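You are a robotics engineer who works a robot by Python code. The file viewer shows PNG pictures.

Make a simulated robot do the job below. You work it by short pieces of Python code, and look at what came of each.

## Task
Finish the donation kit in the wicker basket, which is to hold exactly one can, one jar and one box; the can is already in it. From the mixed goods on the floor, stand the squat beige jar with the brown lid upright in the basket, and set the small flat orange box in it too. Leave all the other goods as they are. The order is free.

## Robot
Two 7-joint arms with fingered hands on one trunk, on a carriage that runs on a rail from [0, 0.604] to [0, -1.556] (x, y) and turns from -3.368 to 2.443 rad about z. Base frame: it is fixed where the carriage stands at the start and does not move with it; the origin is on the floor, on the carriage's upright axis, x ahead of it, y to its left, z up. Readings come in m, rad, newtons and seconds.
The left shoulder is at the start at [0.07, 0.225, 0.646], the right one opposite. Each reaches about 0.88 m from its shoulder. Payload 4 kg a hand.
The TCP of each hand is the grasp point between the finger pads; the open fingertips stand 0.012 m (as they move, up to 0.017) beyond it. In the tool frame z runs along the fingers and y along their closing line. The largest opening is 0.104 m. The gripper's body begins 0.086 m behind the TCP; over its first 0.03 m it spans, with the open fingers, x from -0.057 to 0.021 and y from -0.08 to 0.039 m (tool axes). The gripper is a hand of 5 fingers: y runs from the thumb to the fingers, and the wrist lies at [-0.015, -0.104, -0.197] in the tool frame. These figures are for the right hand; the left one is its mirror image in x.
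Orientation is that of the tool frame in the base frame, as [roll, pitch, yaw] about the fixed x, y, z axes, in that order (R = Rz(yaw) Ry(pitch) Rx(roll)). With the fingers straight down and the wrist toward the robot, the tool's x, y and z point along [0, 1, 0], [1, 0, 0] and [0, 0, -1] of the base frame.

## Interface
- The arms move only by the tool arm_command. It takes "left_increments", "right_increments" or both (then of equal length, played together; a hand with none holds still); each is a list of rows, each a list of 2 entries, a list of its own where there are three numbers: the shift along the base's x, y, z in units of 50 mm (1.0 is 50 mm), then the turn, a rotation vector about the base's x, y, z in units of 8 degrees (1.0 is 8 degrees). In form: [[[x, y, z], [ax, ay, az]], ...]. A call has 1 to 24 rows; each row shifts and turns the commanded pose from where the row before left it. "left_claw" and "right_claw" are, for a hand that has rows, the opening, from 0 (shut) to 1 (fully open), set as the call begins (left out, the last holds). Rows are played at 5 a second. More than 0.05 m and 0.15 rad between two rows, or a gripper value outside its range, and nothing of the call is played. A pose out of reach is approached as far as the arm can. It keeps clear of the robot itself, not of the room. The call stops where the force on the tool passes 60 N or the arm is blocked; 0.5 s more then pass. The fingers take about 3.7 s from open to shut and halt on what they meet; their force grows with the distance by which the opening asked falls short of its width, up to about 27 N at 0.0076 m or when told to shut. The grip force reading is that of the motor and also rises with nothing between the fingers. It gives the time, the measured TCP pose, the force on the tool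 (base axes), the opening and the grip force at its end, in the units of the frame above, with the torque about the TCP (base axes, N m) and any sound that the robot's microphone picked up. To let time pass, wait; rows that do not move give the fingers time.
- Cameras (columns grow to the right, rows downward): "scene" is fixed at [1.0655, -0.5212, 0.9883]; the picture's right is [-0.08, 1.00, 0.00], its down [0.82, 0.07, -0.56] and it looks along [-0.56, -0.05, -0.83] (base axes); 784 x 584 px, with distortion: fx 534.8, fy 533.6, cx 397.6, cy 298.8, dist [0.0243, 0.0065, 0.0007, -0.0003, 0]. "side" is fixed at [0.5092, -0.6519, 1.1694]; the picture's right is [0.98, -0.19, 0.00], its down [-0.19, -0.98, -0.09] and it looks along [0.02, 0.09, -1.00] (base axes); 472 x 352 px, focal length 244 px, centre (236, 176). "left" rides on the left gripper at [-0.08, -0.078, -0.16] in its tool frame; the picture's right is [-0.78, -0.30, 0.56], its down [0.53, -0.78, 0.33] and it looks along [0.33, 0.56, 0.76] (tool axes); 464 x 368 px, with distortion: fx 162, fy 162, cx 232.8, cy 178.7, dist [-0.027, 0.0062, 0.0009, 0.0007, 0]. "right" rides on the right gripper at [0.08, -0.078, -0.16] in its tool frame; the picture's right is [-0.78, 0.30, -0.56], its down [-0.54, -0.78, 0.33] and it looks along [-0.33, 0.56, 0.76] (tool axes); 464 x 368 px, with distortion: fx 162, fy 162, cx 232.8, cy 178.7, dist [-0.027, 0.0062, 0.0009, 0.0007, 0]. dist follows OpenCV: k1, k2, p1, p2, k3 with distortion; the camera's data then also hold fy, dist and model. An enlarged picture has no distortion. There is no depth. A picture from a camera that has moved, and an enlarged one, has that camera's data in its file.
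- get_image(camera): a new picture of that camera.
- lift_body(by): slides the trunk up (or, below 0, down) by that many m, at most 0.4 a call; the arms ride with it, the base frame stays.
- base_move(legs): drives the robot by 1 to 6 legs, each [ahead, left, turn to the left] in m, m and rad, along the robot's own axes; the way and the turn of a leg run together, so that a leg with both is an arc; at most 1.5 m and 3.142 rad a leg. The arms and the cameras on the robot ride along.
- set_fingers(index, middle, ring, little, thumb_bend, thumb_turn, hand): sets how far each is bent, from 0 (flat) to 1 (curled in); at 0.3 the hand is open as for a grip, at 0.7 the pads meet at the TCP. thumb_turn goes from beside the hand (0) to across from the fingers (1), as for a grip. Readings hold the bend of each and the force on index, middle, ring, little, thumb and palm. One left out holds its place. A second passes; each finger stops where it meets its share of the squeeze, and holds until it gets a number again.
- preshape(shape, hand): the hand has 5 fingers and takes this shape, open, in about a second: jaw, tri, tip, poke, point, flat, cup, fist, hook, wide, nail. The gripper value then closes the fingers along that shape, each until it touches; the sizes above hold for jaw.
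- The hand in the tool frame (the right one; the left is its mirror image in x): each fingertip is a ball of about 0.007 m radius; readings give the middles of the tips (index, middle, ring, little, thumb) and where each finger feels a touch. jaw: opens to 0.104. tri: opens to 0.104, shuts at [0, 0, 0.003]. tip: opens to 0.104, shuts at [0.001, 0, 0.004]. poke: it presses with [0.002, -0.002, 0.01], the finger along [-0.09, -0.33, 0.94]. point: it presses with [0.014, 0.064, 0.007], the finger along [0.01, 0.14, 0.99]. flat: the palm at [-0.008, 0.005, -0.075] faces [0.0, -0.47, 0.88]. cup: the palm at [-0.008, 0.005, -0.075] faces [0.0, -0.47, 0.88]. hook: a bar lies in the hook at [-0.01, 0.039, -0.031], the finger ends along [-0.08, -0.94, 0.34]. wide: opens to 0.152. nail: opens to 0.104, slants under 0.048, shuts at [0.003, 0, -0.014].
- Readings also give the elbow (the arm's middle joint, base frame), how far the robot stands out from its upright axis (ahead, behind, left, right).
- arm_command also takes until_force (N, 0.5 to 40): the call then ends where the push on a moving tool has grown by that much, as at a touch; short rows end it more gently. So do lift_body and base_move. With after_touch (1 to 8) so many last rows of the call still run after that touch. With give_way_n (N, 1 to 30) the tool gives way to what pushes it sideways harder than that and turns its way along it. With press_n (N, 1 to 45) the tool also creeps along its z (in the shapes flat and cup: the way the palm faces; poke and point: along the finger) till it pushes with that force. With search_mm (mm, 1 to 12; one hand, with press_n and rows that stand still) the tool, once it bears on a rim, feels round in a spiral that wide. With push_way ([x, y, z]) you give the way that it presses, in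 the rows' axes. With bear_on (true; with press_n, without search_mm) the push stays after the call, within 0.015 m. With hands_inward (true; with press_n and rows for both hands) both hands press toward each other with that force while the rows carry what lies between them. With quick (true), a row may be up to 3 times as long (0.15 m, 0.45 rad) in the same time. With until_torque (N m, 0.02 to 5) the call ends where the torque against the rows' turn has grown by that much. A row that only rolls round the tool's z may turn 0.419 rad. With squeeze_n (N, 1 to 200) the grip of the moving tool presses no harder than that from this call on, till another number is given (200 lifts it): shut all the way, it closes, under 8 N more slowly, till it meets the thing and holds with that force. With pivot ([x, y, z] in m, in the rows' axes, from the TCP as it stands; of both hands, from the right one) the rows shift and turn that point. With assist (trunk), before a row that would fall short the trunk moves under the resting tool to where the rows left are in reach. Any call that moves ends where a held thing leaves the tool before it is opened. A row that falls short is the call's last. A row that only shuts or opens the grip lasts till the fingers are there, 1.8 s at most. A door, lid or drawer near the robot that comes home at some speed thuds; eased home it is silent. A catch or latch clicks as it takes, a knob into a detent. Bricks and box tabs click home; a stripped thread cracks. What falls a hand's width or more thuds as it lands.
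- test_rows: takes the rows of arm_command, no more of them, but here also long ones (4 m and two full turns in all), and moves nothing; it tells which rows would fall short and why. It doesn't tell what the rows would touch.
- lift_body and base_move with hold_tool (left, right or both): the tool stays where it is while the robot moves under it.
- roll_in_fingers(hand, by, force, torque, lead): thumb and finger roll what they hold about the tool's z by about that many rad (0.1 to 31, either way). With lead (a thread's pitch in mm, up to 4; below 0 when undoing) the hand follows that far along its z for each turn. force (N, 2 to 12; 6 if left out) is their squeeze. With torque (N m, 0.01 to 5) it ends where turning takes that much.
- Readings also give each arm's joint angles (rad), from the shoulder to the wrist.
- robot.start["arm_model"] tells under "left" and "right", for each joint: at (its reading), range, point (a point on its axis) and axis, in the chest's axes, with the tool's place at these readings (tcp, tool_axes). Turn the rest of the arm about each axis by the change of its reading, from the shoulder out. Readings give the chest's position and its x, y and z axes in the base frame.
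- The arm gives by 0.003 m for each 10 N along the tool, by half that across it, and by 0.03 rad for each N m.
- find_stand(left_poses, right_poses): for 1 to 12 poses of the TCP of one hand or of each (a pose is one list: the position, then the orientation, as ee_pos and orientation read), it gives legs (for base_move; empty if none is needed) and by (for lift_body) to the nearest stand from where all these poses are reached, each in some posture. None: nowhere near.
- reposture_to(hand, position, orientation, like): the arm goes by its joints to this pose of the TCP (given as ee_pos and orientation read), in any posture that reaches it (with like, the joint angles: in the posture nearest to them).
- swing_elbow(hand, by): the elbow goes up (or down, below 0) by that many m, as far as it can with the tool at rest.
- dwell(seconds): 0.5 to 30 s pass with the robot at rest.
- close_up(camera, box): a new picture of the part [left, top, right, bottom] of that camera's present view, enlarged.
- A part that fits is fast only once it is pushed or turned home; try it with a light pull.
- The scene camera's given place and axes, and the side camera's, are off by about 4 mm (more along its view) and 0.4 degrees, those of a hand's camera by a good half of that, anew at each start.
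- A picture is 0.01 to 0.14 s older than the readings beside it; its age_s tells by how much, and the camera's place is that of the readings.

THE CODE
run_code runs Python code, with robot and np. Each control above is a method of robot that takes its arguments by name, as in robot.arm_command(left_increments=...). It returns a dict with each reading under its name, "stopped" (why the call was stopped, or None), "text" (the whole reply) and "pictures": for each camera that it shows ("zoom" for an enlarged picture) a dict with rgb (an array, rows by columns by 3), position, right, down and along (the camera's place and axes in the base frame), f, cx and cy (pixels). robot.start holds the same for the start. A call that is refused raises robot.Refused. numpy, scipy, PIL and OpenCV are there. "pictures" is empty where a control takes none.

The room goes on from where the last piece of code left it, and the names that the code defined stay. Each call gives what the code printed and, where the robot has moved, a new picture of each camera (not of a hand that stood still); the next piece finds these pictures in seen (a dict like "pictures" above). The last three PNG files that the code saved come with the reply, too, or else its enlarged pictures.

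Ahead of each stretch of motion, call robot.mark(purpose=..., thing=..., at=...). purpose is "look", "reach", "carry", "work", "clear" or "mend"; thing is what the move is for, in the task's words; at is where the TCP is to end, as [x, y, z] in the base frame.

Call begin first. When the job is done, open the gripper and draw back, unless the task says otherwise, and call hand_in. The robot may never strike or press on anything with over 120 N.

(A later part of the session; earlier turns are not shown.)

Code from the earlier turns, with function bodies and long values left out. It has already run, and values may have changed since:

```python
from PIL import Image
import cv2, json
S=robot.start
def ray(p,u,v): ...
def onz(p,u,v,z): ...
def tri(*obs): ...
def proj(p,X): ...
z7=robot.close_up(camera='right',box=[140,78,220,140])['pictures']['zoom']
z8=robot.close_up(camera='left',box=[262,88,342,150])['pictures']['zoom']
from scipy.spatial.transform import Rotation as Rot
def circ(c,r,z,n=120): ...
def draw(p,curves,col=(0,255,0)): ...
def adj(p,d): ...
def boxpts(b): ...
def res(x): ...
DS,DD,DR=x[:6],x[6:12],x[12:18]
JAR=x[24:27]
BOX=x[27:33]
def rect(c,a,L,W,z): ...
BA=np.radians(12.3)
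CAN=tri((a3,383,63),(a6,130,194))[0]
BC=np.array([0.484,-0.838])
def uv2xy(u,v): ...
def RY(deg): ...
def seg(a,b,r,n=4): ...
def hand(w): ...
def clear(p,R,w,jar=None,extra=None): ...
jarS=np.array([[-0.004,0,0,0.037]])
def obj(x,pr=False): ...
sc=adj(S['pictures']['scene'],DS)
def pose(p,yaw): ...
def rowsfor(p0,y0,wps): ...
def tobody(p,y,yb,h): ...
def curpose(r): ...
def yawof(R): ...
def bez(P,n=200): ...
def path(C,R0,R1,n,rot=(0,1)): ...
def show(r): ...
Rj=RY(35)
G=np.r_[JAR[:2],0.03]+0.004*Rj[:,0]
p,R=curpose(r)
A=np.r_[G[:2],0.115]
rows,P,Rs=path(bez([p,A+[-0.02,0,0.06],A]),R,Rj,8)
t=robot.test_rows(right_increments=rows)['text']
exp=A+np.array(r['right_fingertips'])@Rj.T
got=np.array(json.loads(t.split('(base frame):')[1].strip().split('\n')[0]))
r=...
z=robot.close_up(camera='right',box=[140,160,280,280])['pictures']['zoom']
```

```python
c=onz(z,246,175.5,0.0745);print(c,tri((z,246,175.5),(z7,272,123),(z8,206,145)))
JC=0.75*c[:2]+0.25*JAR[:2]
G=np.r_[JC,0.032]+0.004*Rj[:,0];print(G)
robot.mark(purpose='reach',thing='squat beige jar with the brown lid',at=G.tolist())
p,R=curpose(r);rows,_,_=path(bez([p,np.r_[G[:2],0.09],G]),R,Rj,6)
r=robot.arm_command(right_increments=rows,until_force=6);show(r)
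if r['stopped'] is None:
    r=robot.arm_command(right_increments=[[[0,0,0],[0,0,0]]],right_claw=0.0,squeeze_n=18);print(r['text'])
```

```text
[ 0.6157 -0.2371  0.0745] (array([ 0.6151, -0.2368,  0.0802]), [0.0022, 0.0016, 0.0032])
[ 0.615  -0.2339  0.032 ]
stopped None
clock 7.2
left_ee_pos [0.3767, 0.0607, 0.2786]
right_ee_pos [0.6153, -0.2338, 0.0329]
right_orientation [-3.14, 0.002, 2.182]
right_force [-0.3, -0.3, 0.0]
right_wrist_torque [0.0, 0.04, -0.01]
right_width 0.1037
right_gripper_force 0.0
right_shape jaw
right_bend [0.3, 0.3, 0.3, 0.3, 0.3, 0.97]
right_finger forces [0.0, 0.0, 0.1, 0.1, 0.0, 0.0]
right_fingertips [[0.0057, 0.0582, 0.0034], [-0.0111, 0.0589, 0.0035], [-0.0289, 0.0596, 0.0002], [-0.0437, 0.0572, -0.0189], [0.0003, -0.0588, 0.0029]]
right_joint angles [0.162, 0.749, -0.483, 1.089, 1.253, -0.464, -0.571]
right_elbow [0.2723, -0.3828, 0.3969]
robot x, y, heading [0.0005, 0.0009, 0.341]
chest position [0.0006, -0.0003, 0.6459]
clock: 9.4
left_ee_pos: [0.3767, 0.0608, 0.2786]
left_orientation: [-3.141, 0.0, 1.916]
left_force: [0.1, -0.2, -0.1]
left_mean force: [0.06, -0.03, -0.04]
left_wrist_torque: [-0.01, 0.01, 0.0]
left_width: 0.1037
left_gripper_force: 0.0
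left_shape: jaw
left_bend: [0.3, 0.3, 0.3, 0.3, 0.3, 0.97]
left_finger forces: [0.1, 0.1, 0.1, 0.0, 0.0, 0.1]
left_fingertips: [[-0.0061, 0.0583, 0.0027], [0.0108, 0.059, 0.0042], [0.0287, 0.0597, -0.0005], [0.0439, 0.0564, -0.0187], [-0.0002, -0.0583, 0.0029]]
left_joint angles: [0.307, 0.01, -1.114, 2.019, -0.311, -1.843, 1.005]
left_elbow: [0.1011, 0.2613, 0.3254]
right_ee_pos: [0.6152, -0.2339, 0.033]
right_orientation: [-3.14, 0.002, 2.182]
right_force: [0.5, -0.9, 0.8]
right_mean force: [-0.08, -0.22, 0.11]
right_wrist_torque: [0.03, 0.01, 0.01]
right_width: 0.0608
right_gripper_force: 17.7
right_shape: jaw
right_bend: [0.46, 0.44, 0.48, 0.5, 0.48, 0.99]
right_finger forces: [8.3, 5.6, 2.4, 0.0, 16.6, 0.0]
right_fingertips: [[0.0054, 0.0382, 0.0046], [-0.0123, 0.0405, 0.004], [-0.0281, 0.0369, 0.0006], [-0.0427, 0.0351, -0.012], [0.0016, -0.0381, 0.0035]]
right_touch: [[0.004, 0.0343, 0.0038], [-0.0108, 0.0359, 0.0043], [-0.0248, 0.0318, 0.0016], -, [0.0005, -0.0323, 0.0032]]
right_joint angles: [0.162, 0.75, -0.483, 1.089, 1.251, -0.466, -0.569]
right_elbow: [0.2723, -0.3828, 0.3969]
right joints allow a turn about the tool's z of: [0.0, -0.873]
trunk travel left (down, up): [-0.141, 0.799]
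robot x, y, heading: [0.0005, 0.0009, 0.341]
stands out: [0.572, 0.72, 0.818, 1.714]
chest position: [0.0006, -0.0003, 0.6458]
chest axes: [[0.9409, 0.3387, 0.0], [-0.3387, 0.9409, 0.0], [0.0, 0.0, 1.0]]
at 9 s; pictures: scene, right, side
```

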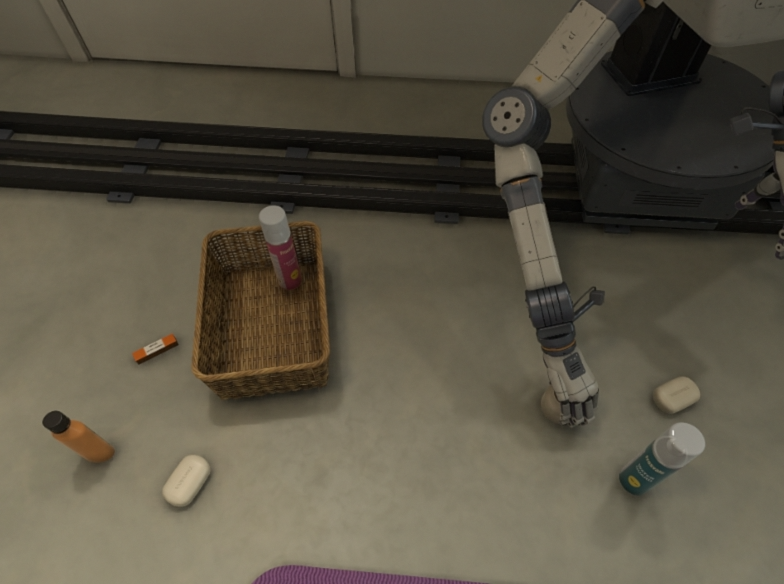

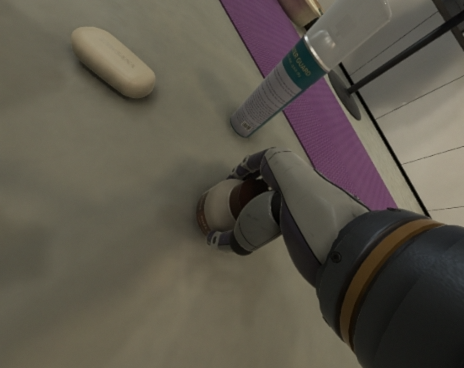

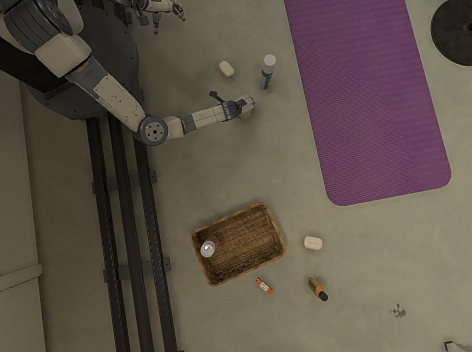

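```python
Rp=RY(57);JP=uv2xy(-0.034,-0.024);OFF=np.array([-0.004,0.002,0])
PJ=np.r_[JP,0.041]-Rp@OFF;print(PJ)
robot.mark(purpose='carry',thing='squat beige jar with the brown lid',at=PJ.tolist())
p,R=curpose(r);E=np.array([0.495,-0.18,0.21])
rows,_,_=path(bez([p,p+[0,0,0.09],p+[-0.01,0,0.17],E]),R,Rp,11,rot=(0.2,1))
r=robot.arm_command(right_increments=rows);show(r)
uv=proj(sc,E)[0]
zz=robot.close_up(camera='scene',box=[int(uv[0]-90),int(uv[1]-85),int(uv[0]+90),int(uv[1]+50)])['pictures']['zoom']
```

```text
[ 0.4514 -0.8682  0.041 ]
stopped None
clock 12.1
left_ee_pos [0.3767, 0.0608, 0.2785]
right_ee_pos [0.4933, -0.1802, 0.2103]
right_orientation [3.136, -0.005, 2.565]
right_force [0.2, -0.2, -2.1]
right_wrist_torque [0.03, 0.04, -0.04]
right_width 0.0603
right_gripper_force 17.9
right_shape jaw
right_bend [0.47, 0.44, 0.48, 0.5, 0.48, 1.0]
right_finger forces [8.2, 5.7, 2.5, 0.0, 17.1, 0.0]
right_fingertips [[0.0061, 0.0362, 0.0045], [-0.0107, 0.0415, 0.0037], [-0.0281, 0.0369, 0.0006], [-0.0427, 0.0351, -0.012], [0.0004, -0.0378, 0.0032]]
right_touch [[0.0045, 0.0336, 0.0041], [-0.0112, 0.0356, 0.0037], [-0.0263, 0.0314, 0.0005], None, [-0.0016, -0.0333, 0.0026]]
right_joint angles [-0.213, 1.25, -0.347, 1.963, 1.183, -0.564, -0.23]
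right_elbow [0.2449, -0.4935, 0.5289]
robot x, y, heading [0.0005, 0.0009, 0.341]
chest position [0.0007, -0.0003, 0.6458]
at 12 s; pictures: scene, right, side, 024_zoom.png
```

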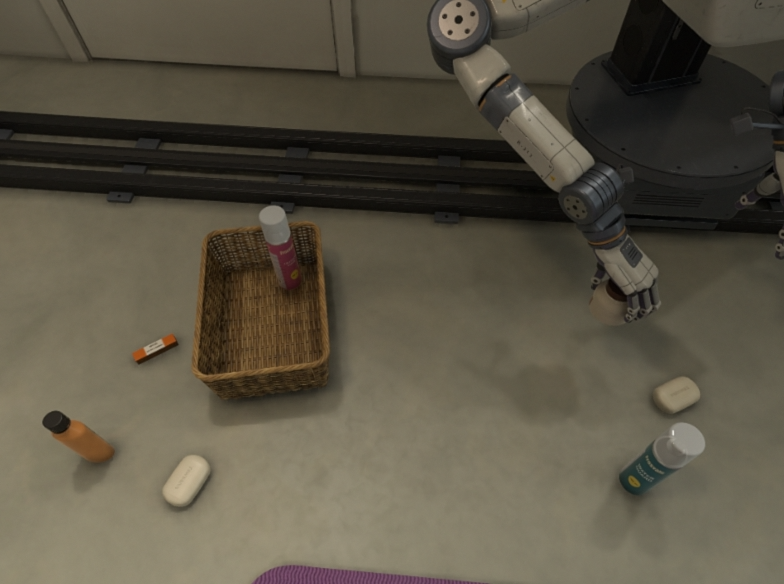

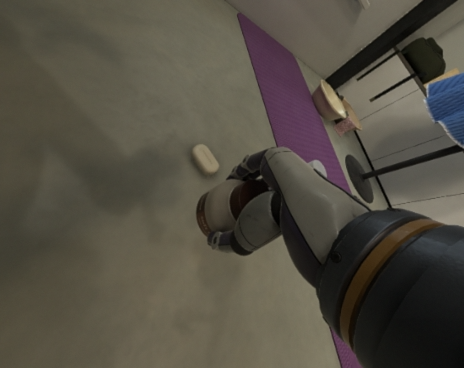

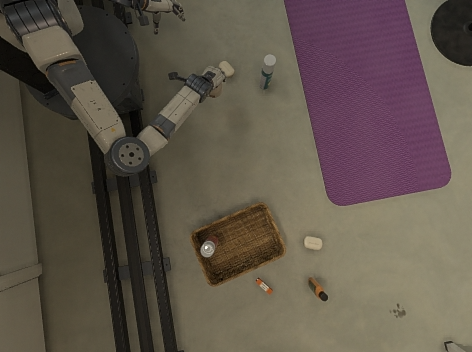

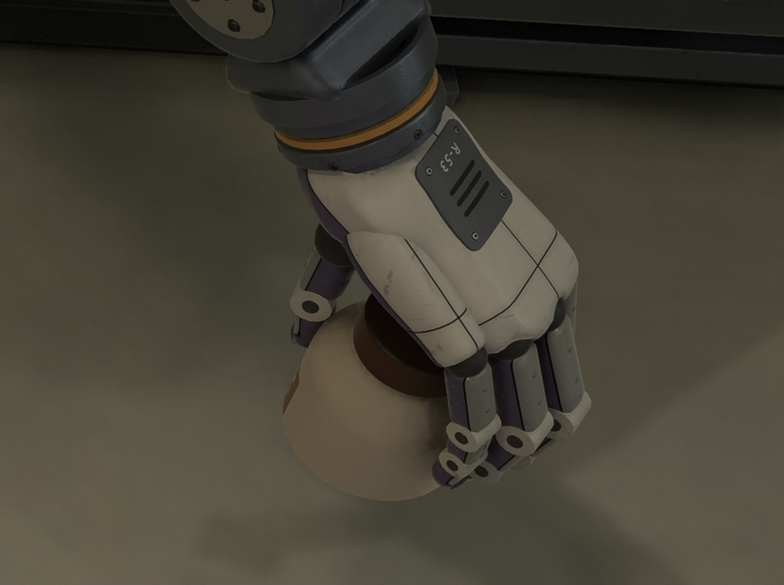

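```python
h=0.3455
r=robot.base_move(legs=[[-0.69*np.sin(h),-0.69*np.cos(h),0]]);show(r)
print([l for l in r['text'].split('\n') if not l.startswith(('left_','right_'))])
```

```text
stopped None
clock 15.9
left_ee_pos [0.3774, -0.6137, 0.2789]
right_ee_pos [0.4932, -0.8542, 0.2105]
right_orientation [3.135, -0.008, 2.56]
right_force [-0.3, 0.7, -2.0]
right_wrist_torque [0.0, 0.01, 0.0]
right_width 0.0605
right_gripper_force 18.5
right_shape jaw
right_bend [0.47, 0.44, 0.48, 0.5, 0.48, 1.0]
right_finger forces [9.0, 6.0, 3.7, 0.0, 17.6, 0.0]
right_fingertips [[0.0061, 0.0362, 0.0045], [-0.0107, 0.0415, 0.0037], [-0.0273, 0.0364, 0.0002], [-0.0427, 0.0351, -0.012], [-0.0002, -0.0382, 0.0026]]
right_touch [[0.0044, 0.0339, 0.0046], [-0.0095, 0.0359, 0.0044], [-0.0247, 0.0329, -0.0001], None, [-0.0005, -0.0331, 0.0027]]
right_joint angles [-0.213, 1.248, -0.349, 1.963, 1.182, -0.564, -0.23]
right_elbow [0.2408, -1.1627, 0.5328]
robot x, y, heading [-0.0015, -0.6717, 0.34]
chest position [-0.0007, -0.6708, 0.6465]
['clock: 15.9', 'trunk travel left (down, up): [-0.141, 0.799]', 'robot x, y, heading: [-0.0015, -0.6717, 0.34]', 'stands out: [0.619, 0.488, 1.451, 1.084]', 'chest position: [-0.0007, -0.6708, 0.6465]', 'chest axes: [[0.9424, 0.3344, -0.0003], [-0.3344, 0.9424, 0.0002], [0.0004, 0.0, 1.0]]']
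at 16 s; pictures: scene, right, left, side
```

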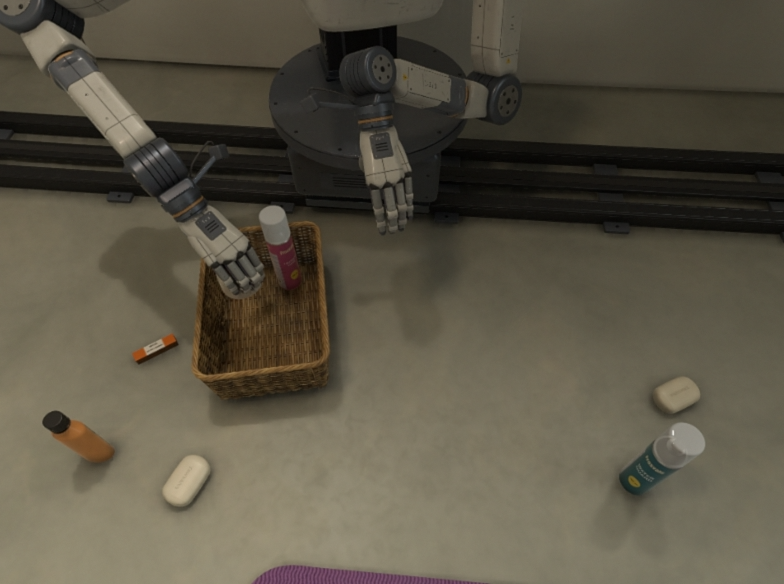

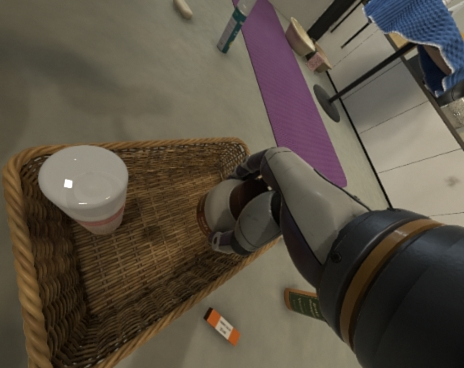

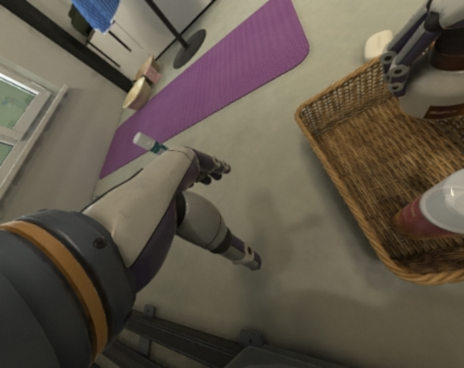

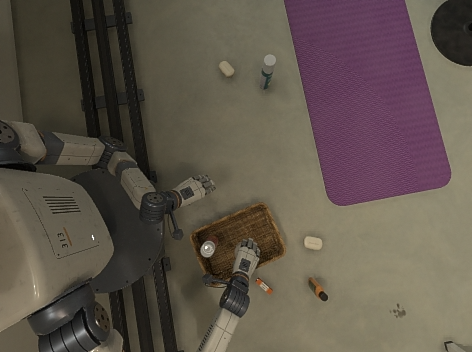

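```python
pr=seen['right'];B=boxpts(BOX)
def dens(c): return np.vstack([np.linspace(c[i],c[i+1],20) for i in range(len(c)-1)])
bt=np.array([B[k] for k in((-1,-1,1),(-1,1,1),(1,1,1),(1,-1,1),(-1,-1,1))])
cur=[dens(rect(BC,BA,0.342,0.23,0.124)),dens(rect(BC,BA,0.31,0.20,0.008)),circ(CAN,0.025,CAN[2]),circ(CAN,0.026,0.008),bt]
Image.fromarray(cv2.resize(draw(pr,cur),None,fx=2.5,fy=2.5)).save('fit.png')
p,R=curpose(r)
zs=robot.close_up(camera='side',box=[170,215,310,335])['pictures']['zoom'];a=adj(zs,DD)
Hn=hand(0.062);X=p+Hn[:,:3]@R.T
Image.fromarray(cv2.resize(draw(a,[circ(X[i],Hn[i,3],X[i,2]) for i in range(len(X)-10,len(X))]),None,fx=2,fy=2)).save('fit2.png')
zb=robot.close_up(camera='right',box=[183,296,263,358])['pictures']['zoom']
Image.fromarray(cv2.resize(draw(zb,[bt]),None,fx=2,fy=2)).save('fit3.png')
rows,P,Rs=path(bez([p,np.r_[PJ[:2],0.19],np.r_[PJ[:2],0.16],np.r_[PJ[:2],0.041]]),R,Rp,10)
for q,Q in zip(P,Rs): print(q,clear(q,Q,0.09,None,jarS))
print(robot.test_rows(right_increments=rowsfor(p,57,[(PJ,57),(PJ+[0,0,0.14],57),([0.5636,-1.0643,0.16],38),([0.5636,-1.0643,0.012],38),([0.5636,-1.0643,0.18],38),([0.562,-0.829,0.18],22),([0.562,-0.829,0.02],22)]))['text'])
```

```text
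[ 0.4932 -0.8542  0.2105] [0.0863 0.0722]
[ 0.4866 -0.8564  0.207 ] [0.0834 0.0665]
[ 0.4746 -0.8604  0.1982] [0.0766 0.0563]
[ 0.4617 -0.8647  0.1795] [0.0633 0.046 ]
[ 0.4556 -0.8668  0.1572] [0.0493 0.0414]
[ 0.453  -0.8677  0.1341] [0.0412 0.0395]
[ 0.452  -0.868   0.1108] [0.0389 0.0387]
[ 0.4516 -0.8681  0.0875] [0.037  0.0281]
[ 0.4515 -0.8682  0.0643] [0.0348 0.0225]
[ 0.4514 -0.8682  0.0488] [0.0324 0.0224]
[ 0.4514 -0.8682  0.041 ] [0.0267 0.0224]
every row is in reach
right fingertips at the last pose, as now bent (base frame): [[0.594, -0.81, 0.015], [0.604, -0.824, 0.015], [0.605, -0.841, 0.019], [0.61, -0.856, 0.031], [0.527, -0.844, 0.016]]
at 16 s; pictures: scene, side, fit.png, fit2.png, fit3.png
```

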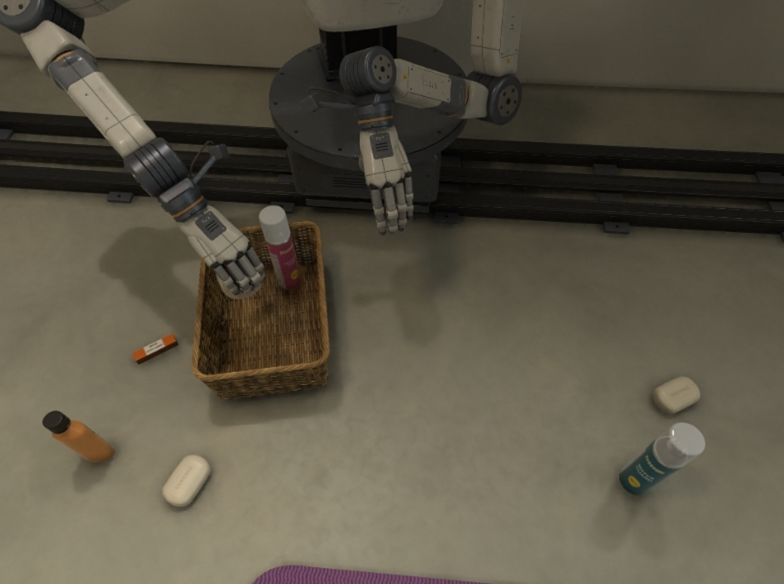

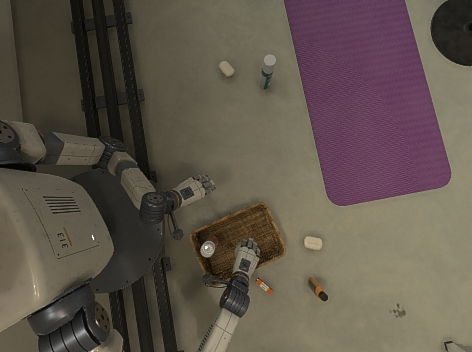

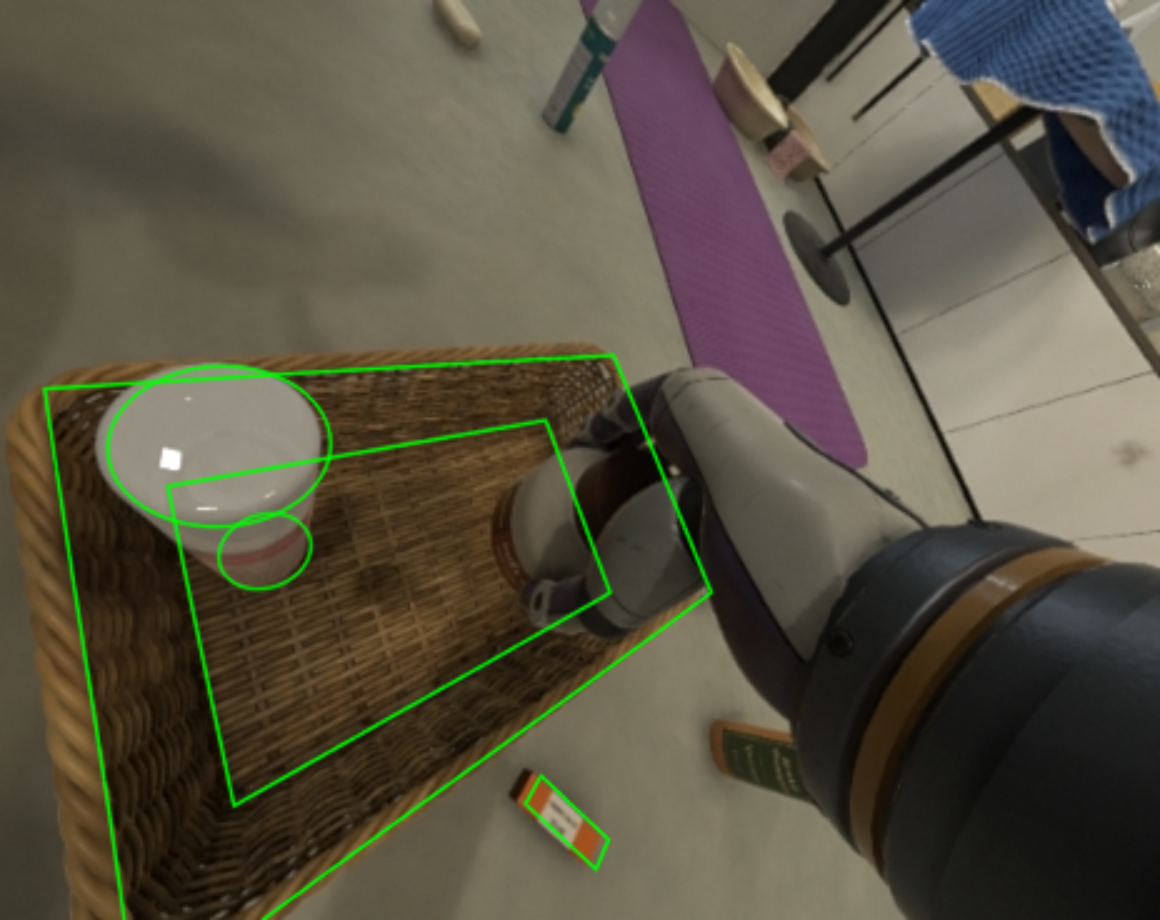

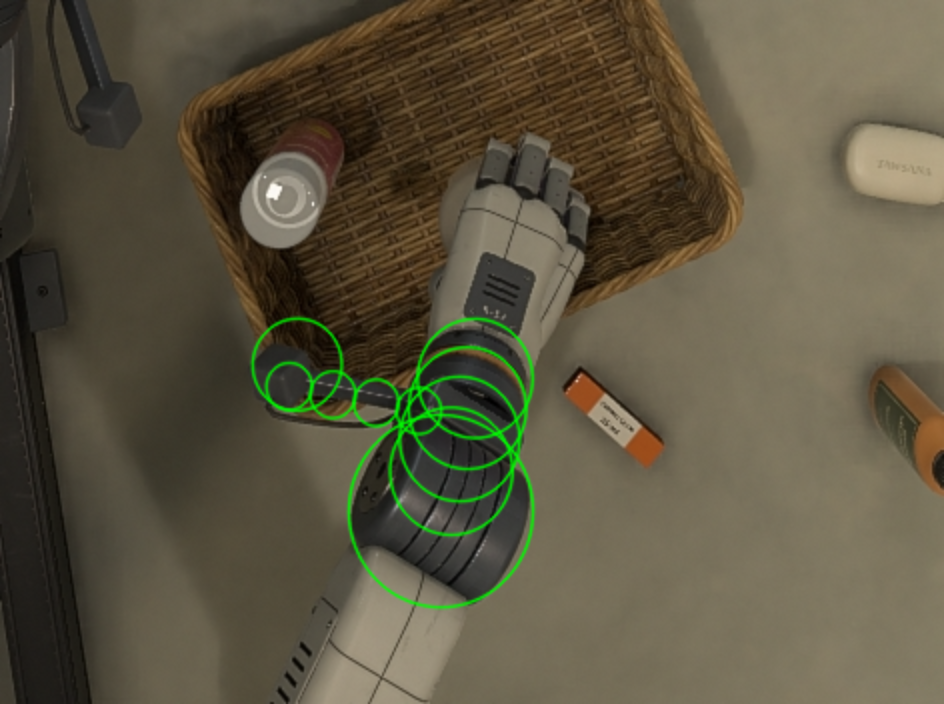

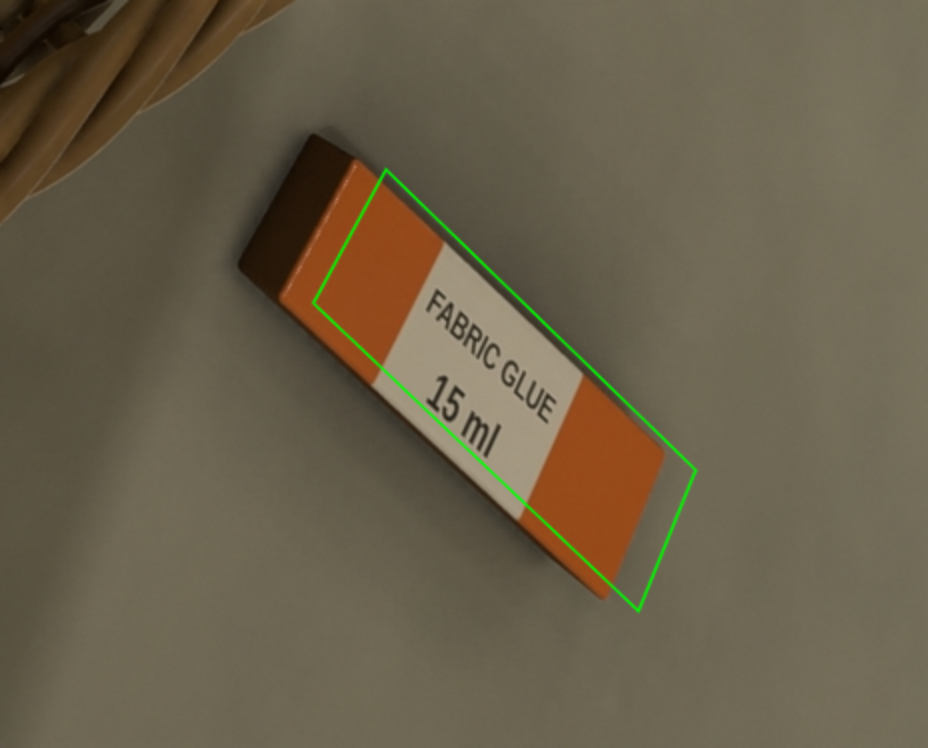

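```python
rows,P,Rs=path(bez([p,np.r_[PJ[:2],0.19],np.r_[PJ[:2],0.16],np.r_[PJ[:2],0.058]]),R,Rp,10)
r=robot.arm_command(right_increments=rows);print(r['stopped'],r['right_ee_pos'],r['right_orientation'],r['right_force'])
if r['stopped'] is None and r['right_force'][2]<0:
    r=robot.arm_command(right_increments=[[[0,0,-0.08],[0,0,0]]]*2+[[[0,0,-0.04],[0,0,0]]]*9,until_force=2.5);show(r)
```

```text
None [0.4501, -0.867, 0.0558] [3.142, -0.004, 2.558] [0.3, 0.4, -3.0]
stopped stopped in row 8 (right hand): the force on the tool changed by as much as was asked; the commanded pose now lies on the row's line, as far along as the tool got
clock 20.5
left_ee_pos [0.3772, -0.6141, 0.2789]
right_ee_pos [0.4512, -0.8671, 0.0416]
right_orientation [-3.141, -0.003, 2.566]
right_force [0.2, 0.4, -1.5]
right_wrist_torque [-0.02, 0.01, 0.0]
right_width 0.0605
right_gripper_force 17.8
right_shape jaw
right_bend [0.46, 0.44, 0.48, 0.5, 0.48, 0.99]
right_finger forces [9.0, 5.5, 2.3, 0.0, 16.5, 0.1]
right_fingertips [[0.0061, 0.0362, 0.0045], [-0.0107, 0.0415, 0.0037], [-0.0273, 0.0364, 0.0002], [-0.0427, 0.0351, -0.012], [0.001, -0.0379, 0.0032]]
right_touch [[0.0039, 0.0338, 0.0035], [-0.0102, 0.0355, 0.0035], [-0.0253, 0.0314, -0.0003], None, [0.0002, -0.0331, 0.0032]]
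right_joint angles [-0.143, 0.974, -0.639, 1.56, 1.267, -0.316, -0.627]
right_elbow [0.2188, -1.1226, 0.4405]
robot x, y, heading [-0.0016, -0.6721, 0.34]
chest position [-0.0009, -0.6712, 0.6465]
at 20 s; pictures: scene, right, side
```

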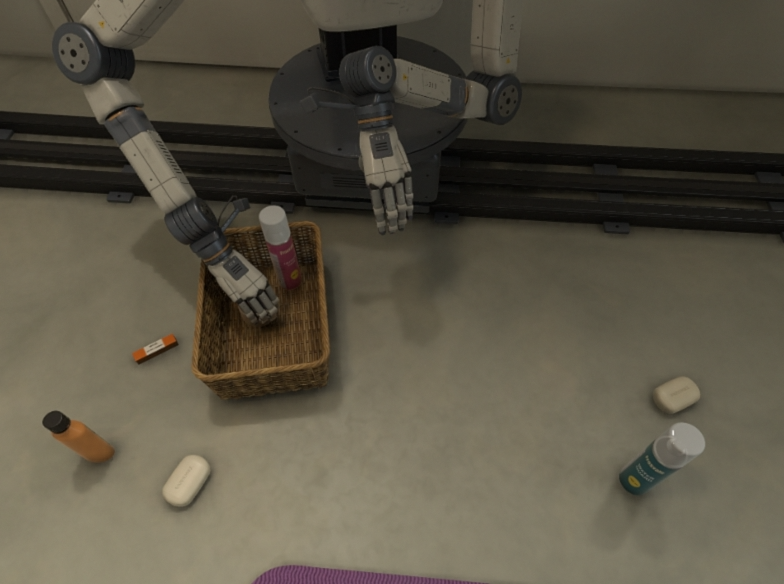

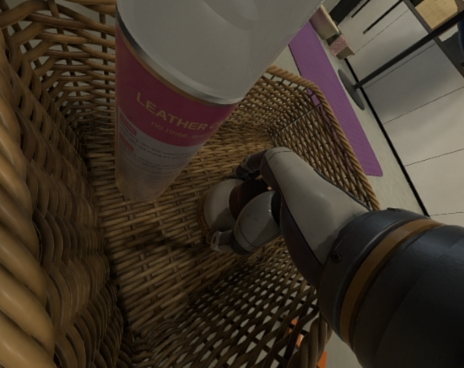

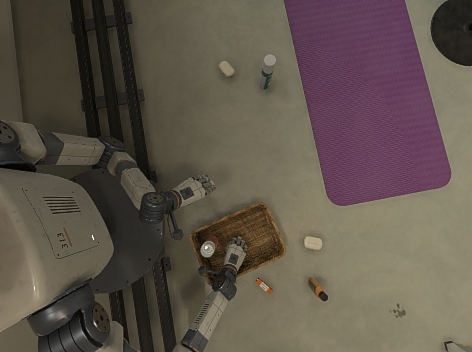

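```python
p,R=curpose(r);E=np.array([p[0]+0.008,p[1]-0.008,0.155])
robot.mark(purpose='clear',thing='squat beige jar with the brown lid',at=E.tolist())
r=robot.arm_command(right_increments=[[[0,0,0],[0,0,0]]],right_claw=0.9);print(r['stopped'],r['right_width'],r['right_finger forces'],r['right_force'],r['right_fingertips'])
if r['right_width']>0.085:
    p,R=curpose(r);rows,_,_=path(bez([p,p+[0,0,0.06],p+[0,0,0.1],E]),R,Rp,7)
    r=robot.arm_command(right_increments=rows);show(r)
c=np.array([onz(zb,u/2,v/2,0.0173) for u,v in((357,159),(665,453),(605,600),(281,299))]);print(c,c.mean(0),np.degrees(np.arctan2(*(c[1]+c[2]-c[0]-c[3])[1::-1])))
```

```text
None 0.0929 [0.0, 0.0, 0.0, 0.0, 0.1, 0.1] [0.6, 0.3, 0.2] [[0.0059, 0.0533, 0.0039], [-0.0101, 0.0542, 0.0043], [-0.0261, 0.0553, -0.0002], [-0.043, 0.054, -0.0164], [-0.0003, -0.0558, 0.0032]]
stopped None
clock 23.8
left_ee_pos [0.3772, -0.614, 0.279]
right_ee_pos [0.4582, -0.8753, 0.1545]
right_orientation [-3.141, -0.001, 2.563]
right_force [0.3, 0.1, -0.2]
right_wrist_torque [-0.04, -0.02, 0.0]
right_width 0.0931
right_gripper_force 0.0
right_shape jaw
right_bend [0.34, 0.34, 0.34, 0.34, 0.35, 0.98]
right_finger forces [0.0, 0.0, 0.1, 0.0, 0.0, 0.0]
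right_fingertips [[0.0059, 0.0533, 0.0039], [-0.0101, 0.0542, 0.0043], [-0.0261, 0.0553, -0.0002], [-0.043, 0.054, -0.0164], [-0.0003, -0.0558, 0.0032]]
right_joint angles [-0.311, 1.239, -0.433, 1.901, 1.119, -0.389, -0.262]
right_elbow [0.2279, -1.1667, 0.5296]
robot x, y, heading [-0.0016, -0.6721, 0.34]
chest position [-0.001, -0.6712, 0.6465]
[[ 0.5407 -1.0213  0.0173]
 [ 0.5922 -1.0864  0.0173]
 [ 0.5757 -1.0996  0.0173]
 [ 0.5241 -1.0346  0.0173]] [ 0.5582 -1.0605  0.0173] -51.57735228391896
at 24 s; pictures: scene, right, side
```

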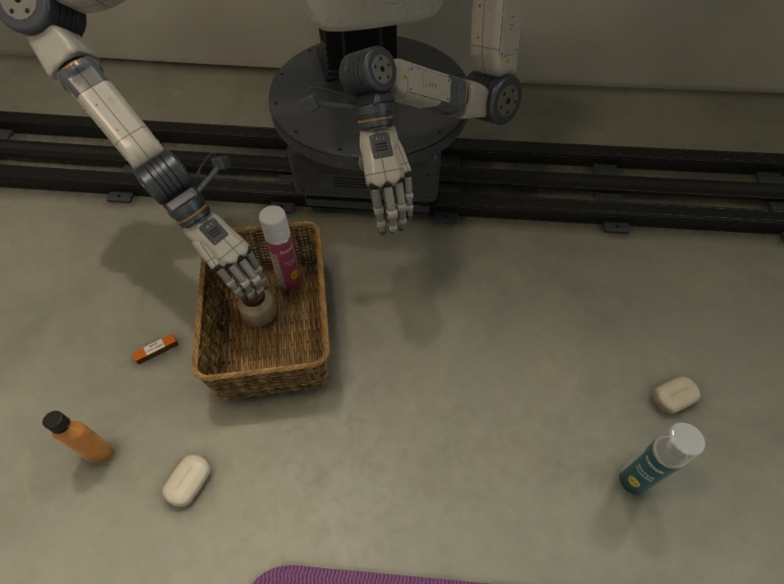

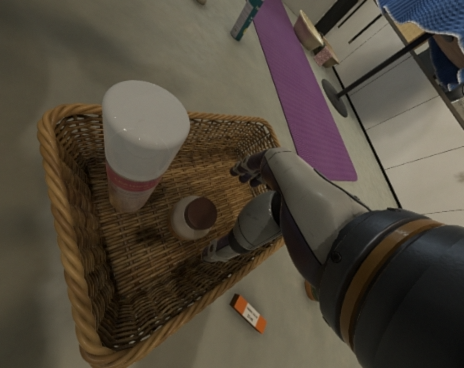

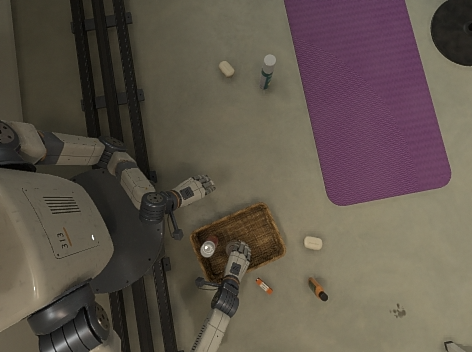

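```python
BX=np.array([0.559,-1.061]);Rb=RY(38.3);GB=np.r_[BX,0.0145]+0.003*Rb[:,0]
p,R=curpose(r);A=np.r_[GB[:2],0.055]
rows,P,Rs=path(bez([p,p+[0.025,-0.03,0.04],np.r_[GB[:2],0.21],np.r_[GB[:2],0.15],A]),R,Rb,12,rot=(0.1,0.85))
cl=np.array([clear(q,Q,0.09 if i<6 else 0.06,JP) for i,(q,Q) in enumerate(zip(P,Rs))]);print(np.c_[P,cl])
if cl.min()>0.022:
    robot.mark(purpose='reach',thing='small flat orange box',at=GB.tolist())
    r=robot.arm_command(right_increments=rows,right_claw=0.46);show(r)
    z=robot.close_up(camera='right',box=[150,150,290,262])['pictures']['zoom']
    B=boxpts([*BX,np.radians(-51.7),0.084,0.0208,0.0173]);bt=np.array([B[k] for k in((-1,-1,1),(-1,1,1),(1,1,1),(1,-1,1),(-1,-1,1))])
    Image.fromarray(cv2.resize(draw(z,[bt,np.array([B[(-1,-1,0)],B[(-1,1,0)]])]),None,fx=2,fy=2)).save('fit.png')
```

```text
[[ 0.4582 -0.8753  0.1545  0.0404  0.0568  0.0623]
 [ 0.4629 -0.8816  0.161   0.0386  0.0641  0.0678]
 [ 0.4726 -0.8969  0.1705  0.0359  0.0802  0.0767]
 [ 0.4872 -0.9223  0.1795  0.0397  0.1073  0.089 ]
 [ 0.5016 -0.9489  0.1843  0.0499  0.1352  0.1035]
 [ 0.5158 -0.9761  0.1848  0.0449  0.161   0.1206]
 [ 0.5295 -1.003   0.18    0.0477  0.1777  0.1392]
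 [ 0.542  -1.0279  0.1674  0.0574  0.1903  0.156 ]
 [ 0.5511 -1.0463  0.145   0.0673  0.1951  0.1642]
 [ 0.5556 -1.0554  0.1162  0.0698  0.1916  0.164 ]
 [ 0.557  -1.0583  0.0857  0.0689  0.1873  0.1616]
 [ 0.5571 -1.0586  0.0652  0.0705  0.1866  0.1601]
 [ 0.5571 -1.0586  0.055   0.0713  0.1866  0.1581]]
stopped None
clock 26.5
left_ee_pos [0.3773, -0.6141, 0.2791]
right_ee_pos [0.5594, -1.0585, 0.0549]
right_orientation [-3.139, 0.004, 2.24]
right_force [0.1, -0.2, -0.2]
right_wrist_torque [-0.01, 0.01, -0.01]
right_width 0.048
right_gripper_force 0.2
right_shape jaw
right_bend [0.52, 0.52, 0.51, 0.52, 0.5, 1.0]
right_finger forces [0.0, 0.0, 0.1, 0.0, 0.0, 0.0]
right_fingertips [[0.006, 0.0309, 0.0041], [-0.0116, 0.0311, 0.0041], [-0.0272, 0.0321, 0.0], [-0.0417, 0.0332, -0.0117], [0.0002, -0.0329, 0.0031]]
right_joint angles [-0.113, 0.969, -0.307, 1.063, 1.939, -0.536, -1.237]
right_elbow [0.2286, -1.1213, 0.4432]
robot x, y, heading [-0.0016, -0.6721, 0.34]
chest position [-0.001, -0.6712, 0.6466]
at 27 s; pictures: scene, right, side, fit.png
```

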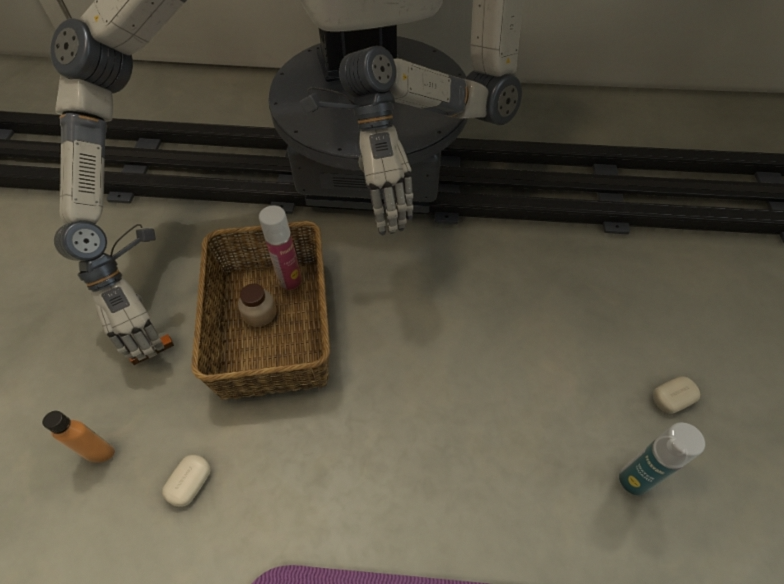

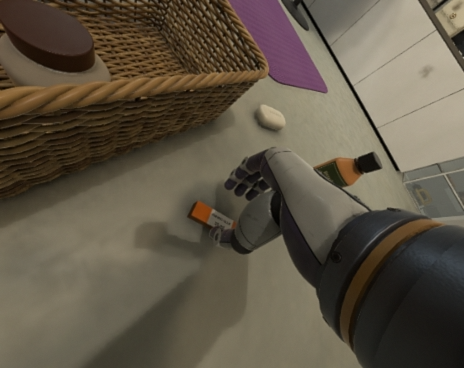

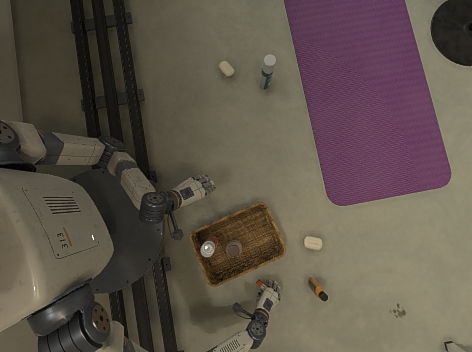

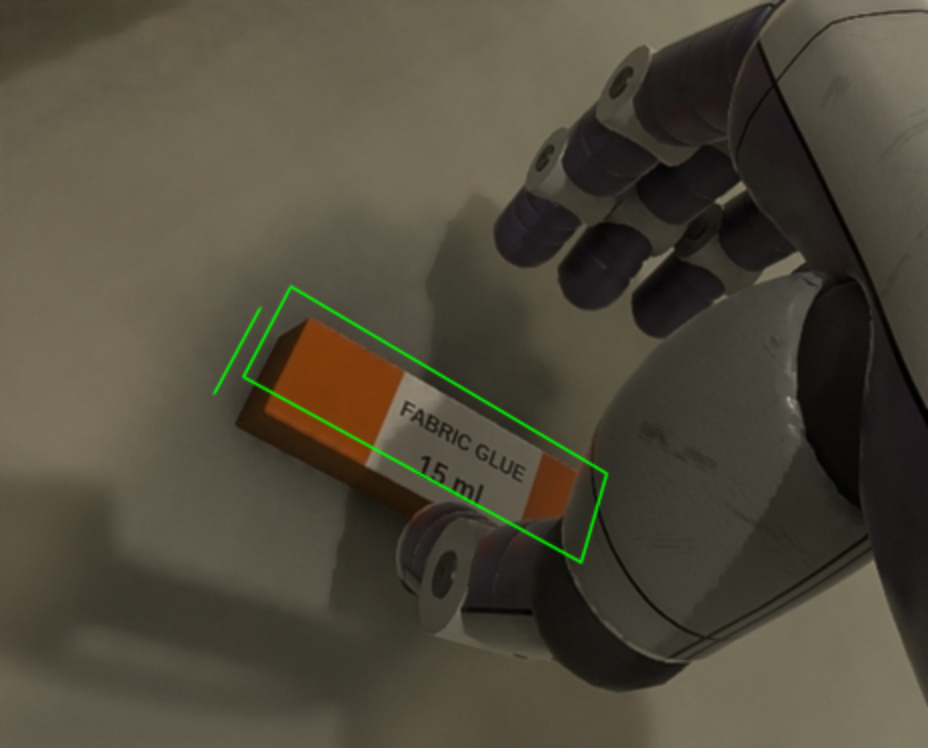

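```python
c=np.array([onz(z,u/2,v/2,0.0173) for u,v in((310,318),(265,411),(404,372),(366,466),(543,454))]);print(c)
e=(c[4]-c[0]);e/=np.linalg.norm(e);cc=(c[0]+c[1])/2+0.042*e;print(cc,np.degrees(np.arctan2(e[1],e[0])))
print(tri((z,155,159),(zb,178.5,79.5)),tri((z,132.5,205.5),(zb,140.5,149.5)))
BX2=0.8*cc[:2]+0.2*BX;GB=np.r_[BX2,0.0142]+0.003*Rb[:,0]+0.0005*Rb[:,1];print(GB)
robot.mark(purpose='reach',thing='small flat orange box',at=GB.tolist())
p,R=curpose(r);rows,_,_=path(bez([p,np.r_[GB[:2],0.04],GB]),R,Rb,6)
r=robot.arm_command(right_increments=rows,until_force=4);show(r)
if r['stopped'] is None:
    r=robot.arm_command(right_increments=[[[0,0,0],[0,0,0]]],right_claw=0.0,squeeze_n=9);show(r)
z=robot.close_up(camera='right',box=[160,140,300,252])['pictures']['zoom']
```

```text
[[ 0.5423 -1.0292  0.0173]
 [ 0.5261 -1.0423  0.0173]
 [ 0.5566 -1.0471  0.0173]
 [ 0.5404 -1.0605  0.0173]
 [ 0.5797 -1.0765  0.0173]]
[ 0.5602 -1.0687  0.0173] -51.65511579079291
(array([ 0.5489, -1.028 ,  0.0016]), [0.001, 0.001]) (array([ 0.5318, -1.0422,  0.0008]), [0.0009, 0.0009])
[ 0.5585 -1.0645  0.0142]
stopped None
clock 28.8
left_ee_pos [0.3773, -0.6141, 0.279]
right_ee_pos [0.5565, -1.0657, 0.0138]
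right_orientation [3.136, -0.002, 2.239]
right_force [0.3, 0.0, 0.2]
right_wrist_torque [-0.01, 0.02, 0.01]
right_width 0.048
right_gripper_force 0.0
right_shape jaw
right_bend [0.52, 0.52, 0.51, 0.52, 0.5, 1.0]
right_finger forces [0.0, 0.0, 0.0, 0.1, 0.1, 0.0]
right_fingertips [[0.006, 0.0309, 0.0041], [-0.0116, 0.0311, 0.0041], [-0.0272, 0.0321, 0.0], [-0.0417, 0.0332, -0.0117], [0.0002, -0.0329, 0.0031]]
right_joint angles [-0.003, 0.826, -0.26, 0.812, 1.96, -0.628, -1.463]
right_elbow [0.2407, -1.0873, 0.4107]
robot x, y, heading [-0.0016, -0.6721, 0.34]
chest position [-0.001, -0.6712, 0.6466]
stopped None
clock 31.3
left_ee_pos [0.3773, -0.6141, 0.279]
right_ee_pos [0.5564, -1.066, 0.0138]
right_orientation [3.137, -0.002, 2.237]
right_force [0.5, 0.1, -0.6]
right_mean force [0.01, -0.28, -0.14]
right_wrist_torque [0.01, 0.05, 0.01]
right_width 0.0
right_gripper_force 2.9
right_shape jaw
right_bend [0.7, 0.71, 0.71, 0.71, 0.7, 1.0]
right_finger forces [0.1, 0.0, 0.0, 0.0, 0.1, 0.0]
right_fingertips [[0.0063, 0.0028, 0.0039], [-0.0104, 0.0014, 0.0037], [-0.0267, 0.0026, 0.001], [-0.0432, 0.0057, -0.0124], [0.0001, -0.0065, 0.0031]]
right_joint angles [-0.003, 0.826, -0.262, 0.813, 1.96, -0.627, -1.461]
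right_elbow [0.2407, -1.0873, 0.4107]
robot x, y, heading [-0.0016, -0.6721, 0.34]
chest position [-0.001, -0.6712, 0.6466]
at 31 s; pictures: scene, right, side, 043_zoom.png
```

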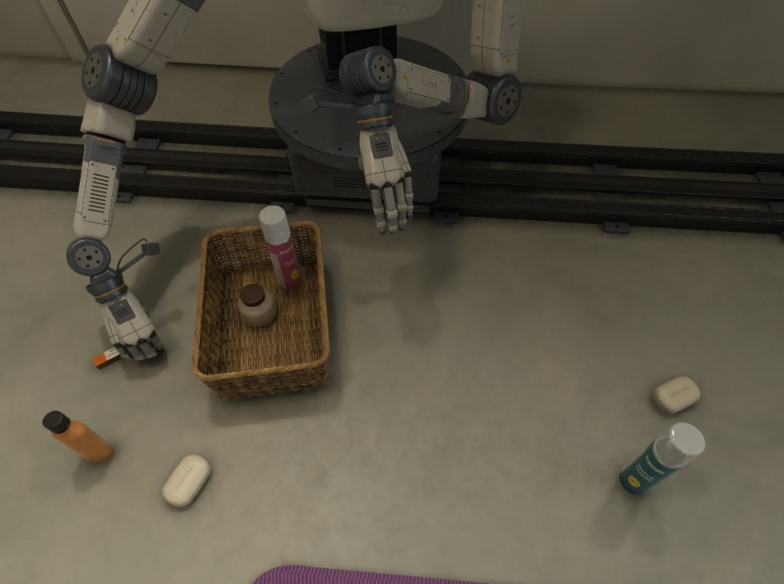

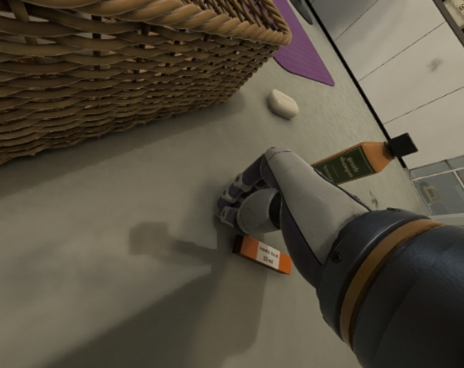

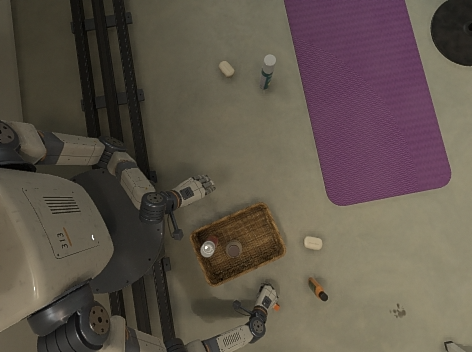

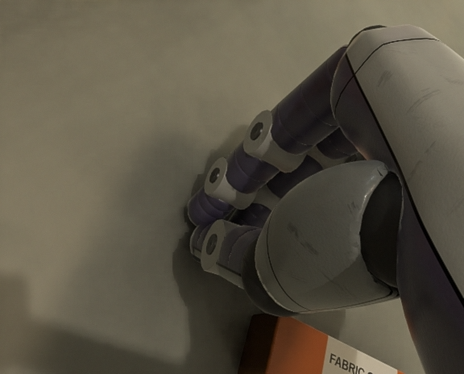

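```python
print([l for l in r['text'].split('\n') if not l.startswith(('left_',))])
y1=robot.close_up(camera='right',box=[222,222,302,284])['pictures']['zoom']
y2=robot.close_up(camera='scene',box=[80,310,180,385])['pictures']['zoom']
y3=robot.close_up(camera='side',box=[235,275,305,325])['pictures']['zoom']
Image.fromarray(cv2.resize(y1['rgb'],None,fx=2,fy=2,interpolation=cv2.INTER_CUBIC)).save('a.png')
Image.fromarray(y2['rgb']).save('b.png')
Image.fromarray(cv2.resize(y3['rgb'],None,fx=2,fy=2,interpolation=cv2.INTER_CUBIC)).save('c.png')
```

```text
['clock: 31.3', 'right_ee_pos: [0.5564, -1.066, 0.0138]', 'right_orientation: [3.137, -0.002, 2.237]', 'right_force: [0.5, 0.1, -0.6]', 'right_mean force: [0.01, -0.28, -0.14]', 'right_wrist_torque: [0.01, 0.05, 0.01]', 'right_width: 0.0', 'right_gripper_force: 2.9', 'right_shape: jaw', 'right_bend: [0.7, 0.71, 0.71, 0.71, 0.7, 1.0]', 'right_finger forces: [0.1, 0.0, 0.0, 0.0, 0.1, 0.0]', 'right_fingertips: [[0.0063, 0.0028, 0.0039], [-0.0104, 0.0014, 0.0037], [-0.0267, 0.0026, 0.001], [-0.0432, 0.0057, -0.0124], [0.0001, -0.0065, 0.0031]]', 'right_joint angles: [-0.003, 0.826, -0.262, 0.813, 1.96, -0.627, -1.461]', 'right_elbow: [0.2407, -1.0873, 0.4107]', "right joints allow a turn about the tool's z of: [0.349, -0.524]", 'trunk travel left (down, up): [-0.141, 0.799]', 'robot x, y, heading: [-0.0016, -0.6721, 0.34]', 'stands out: [0.619, 0.487, 1.451, 1.084]', 'chest position: [-0.001, -0.6712, 0.6466]', 'chest axes: [[0.9424, 0.3344, 0.0], [-0.3344, 0.9424, 0.0], [0.0, 0.0, 1.0]]']
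at 31 s; pictures: a.png, b.png, c.png
```

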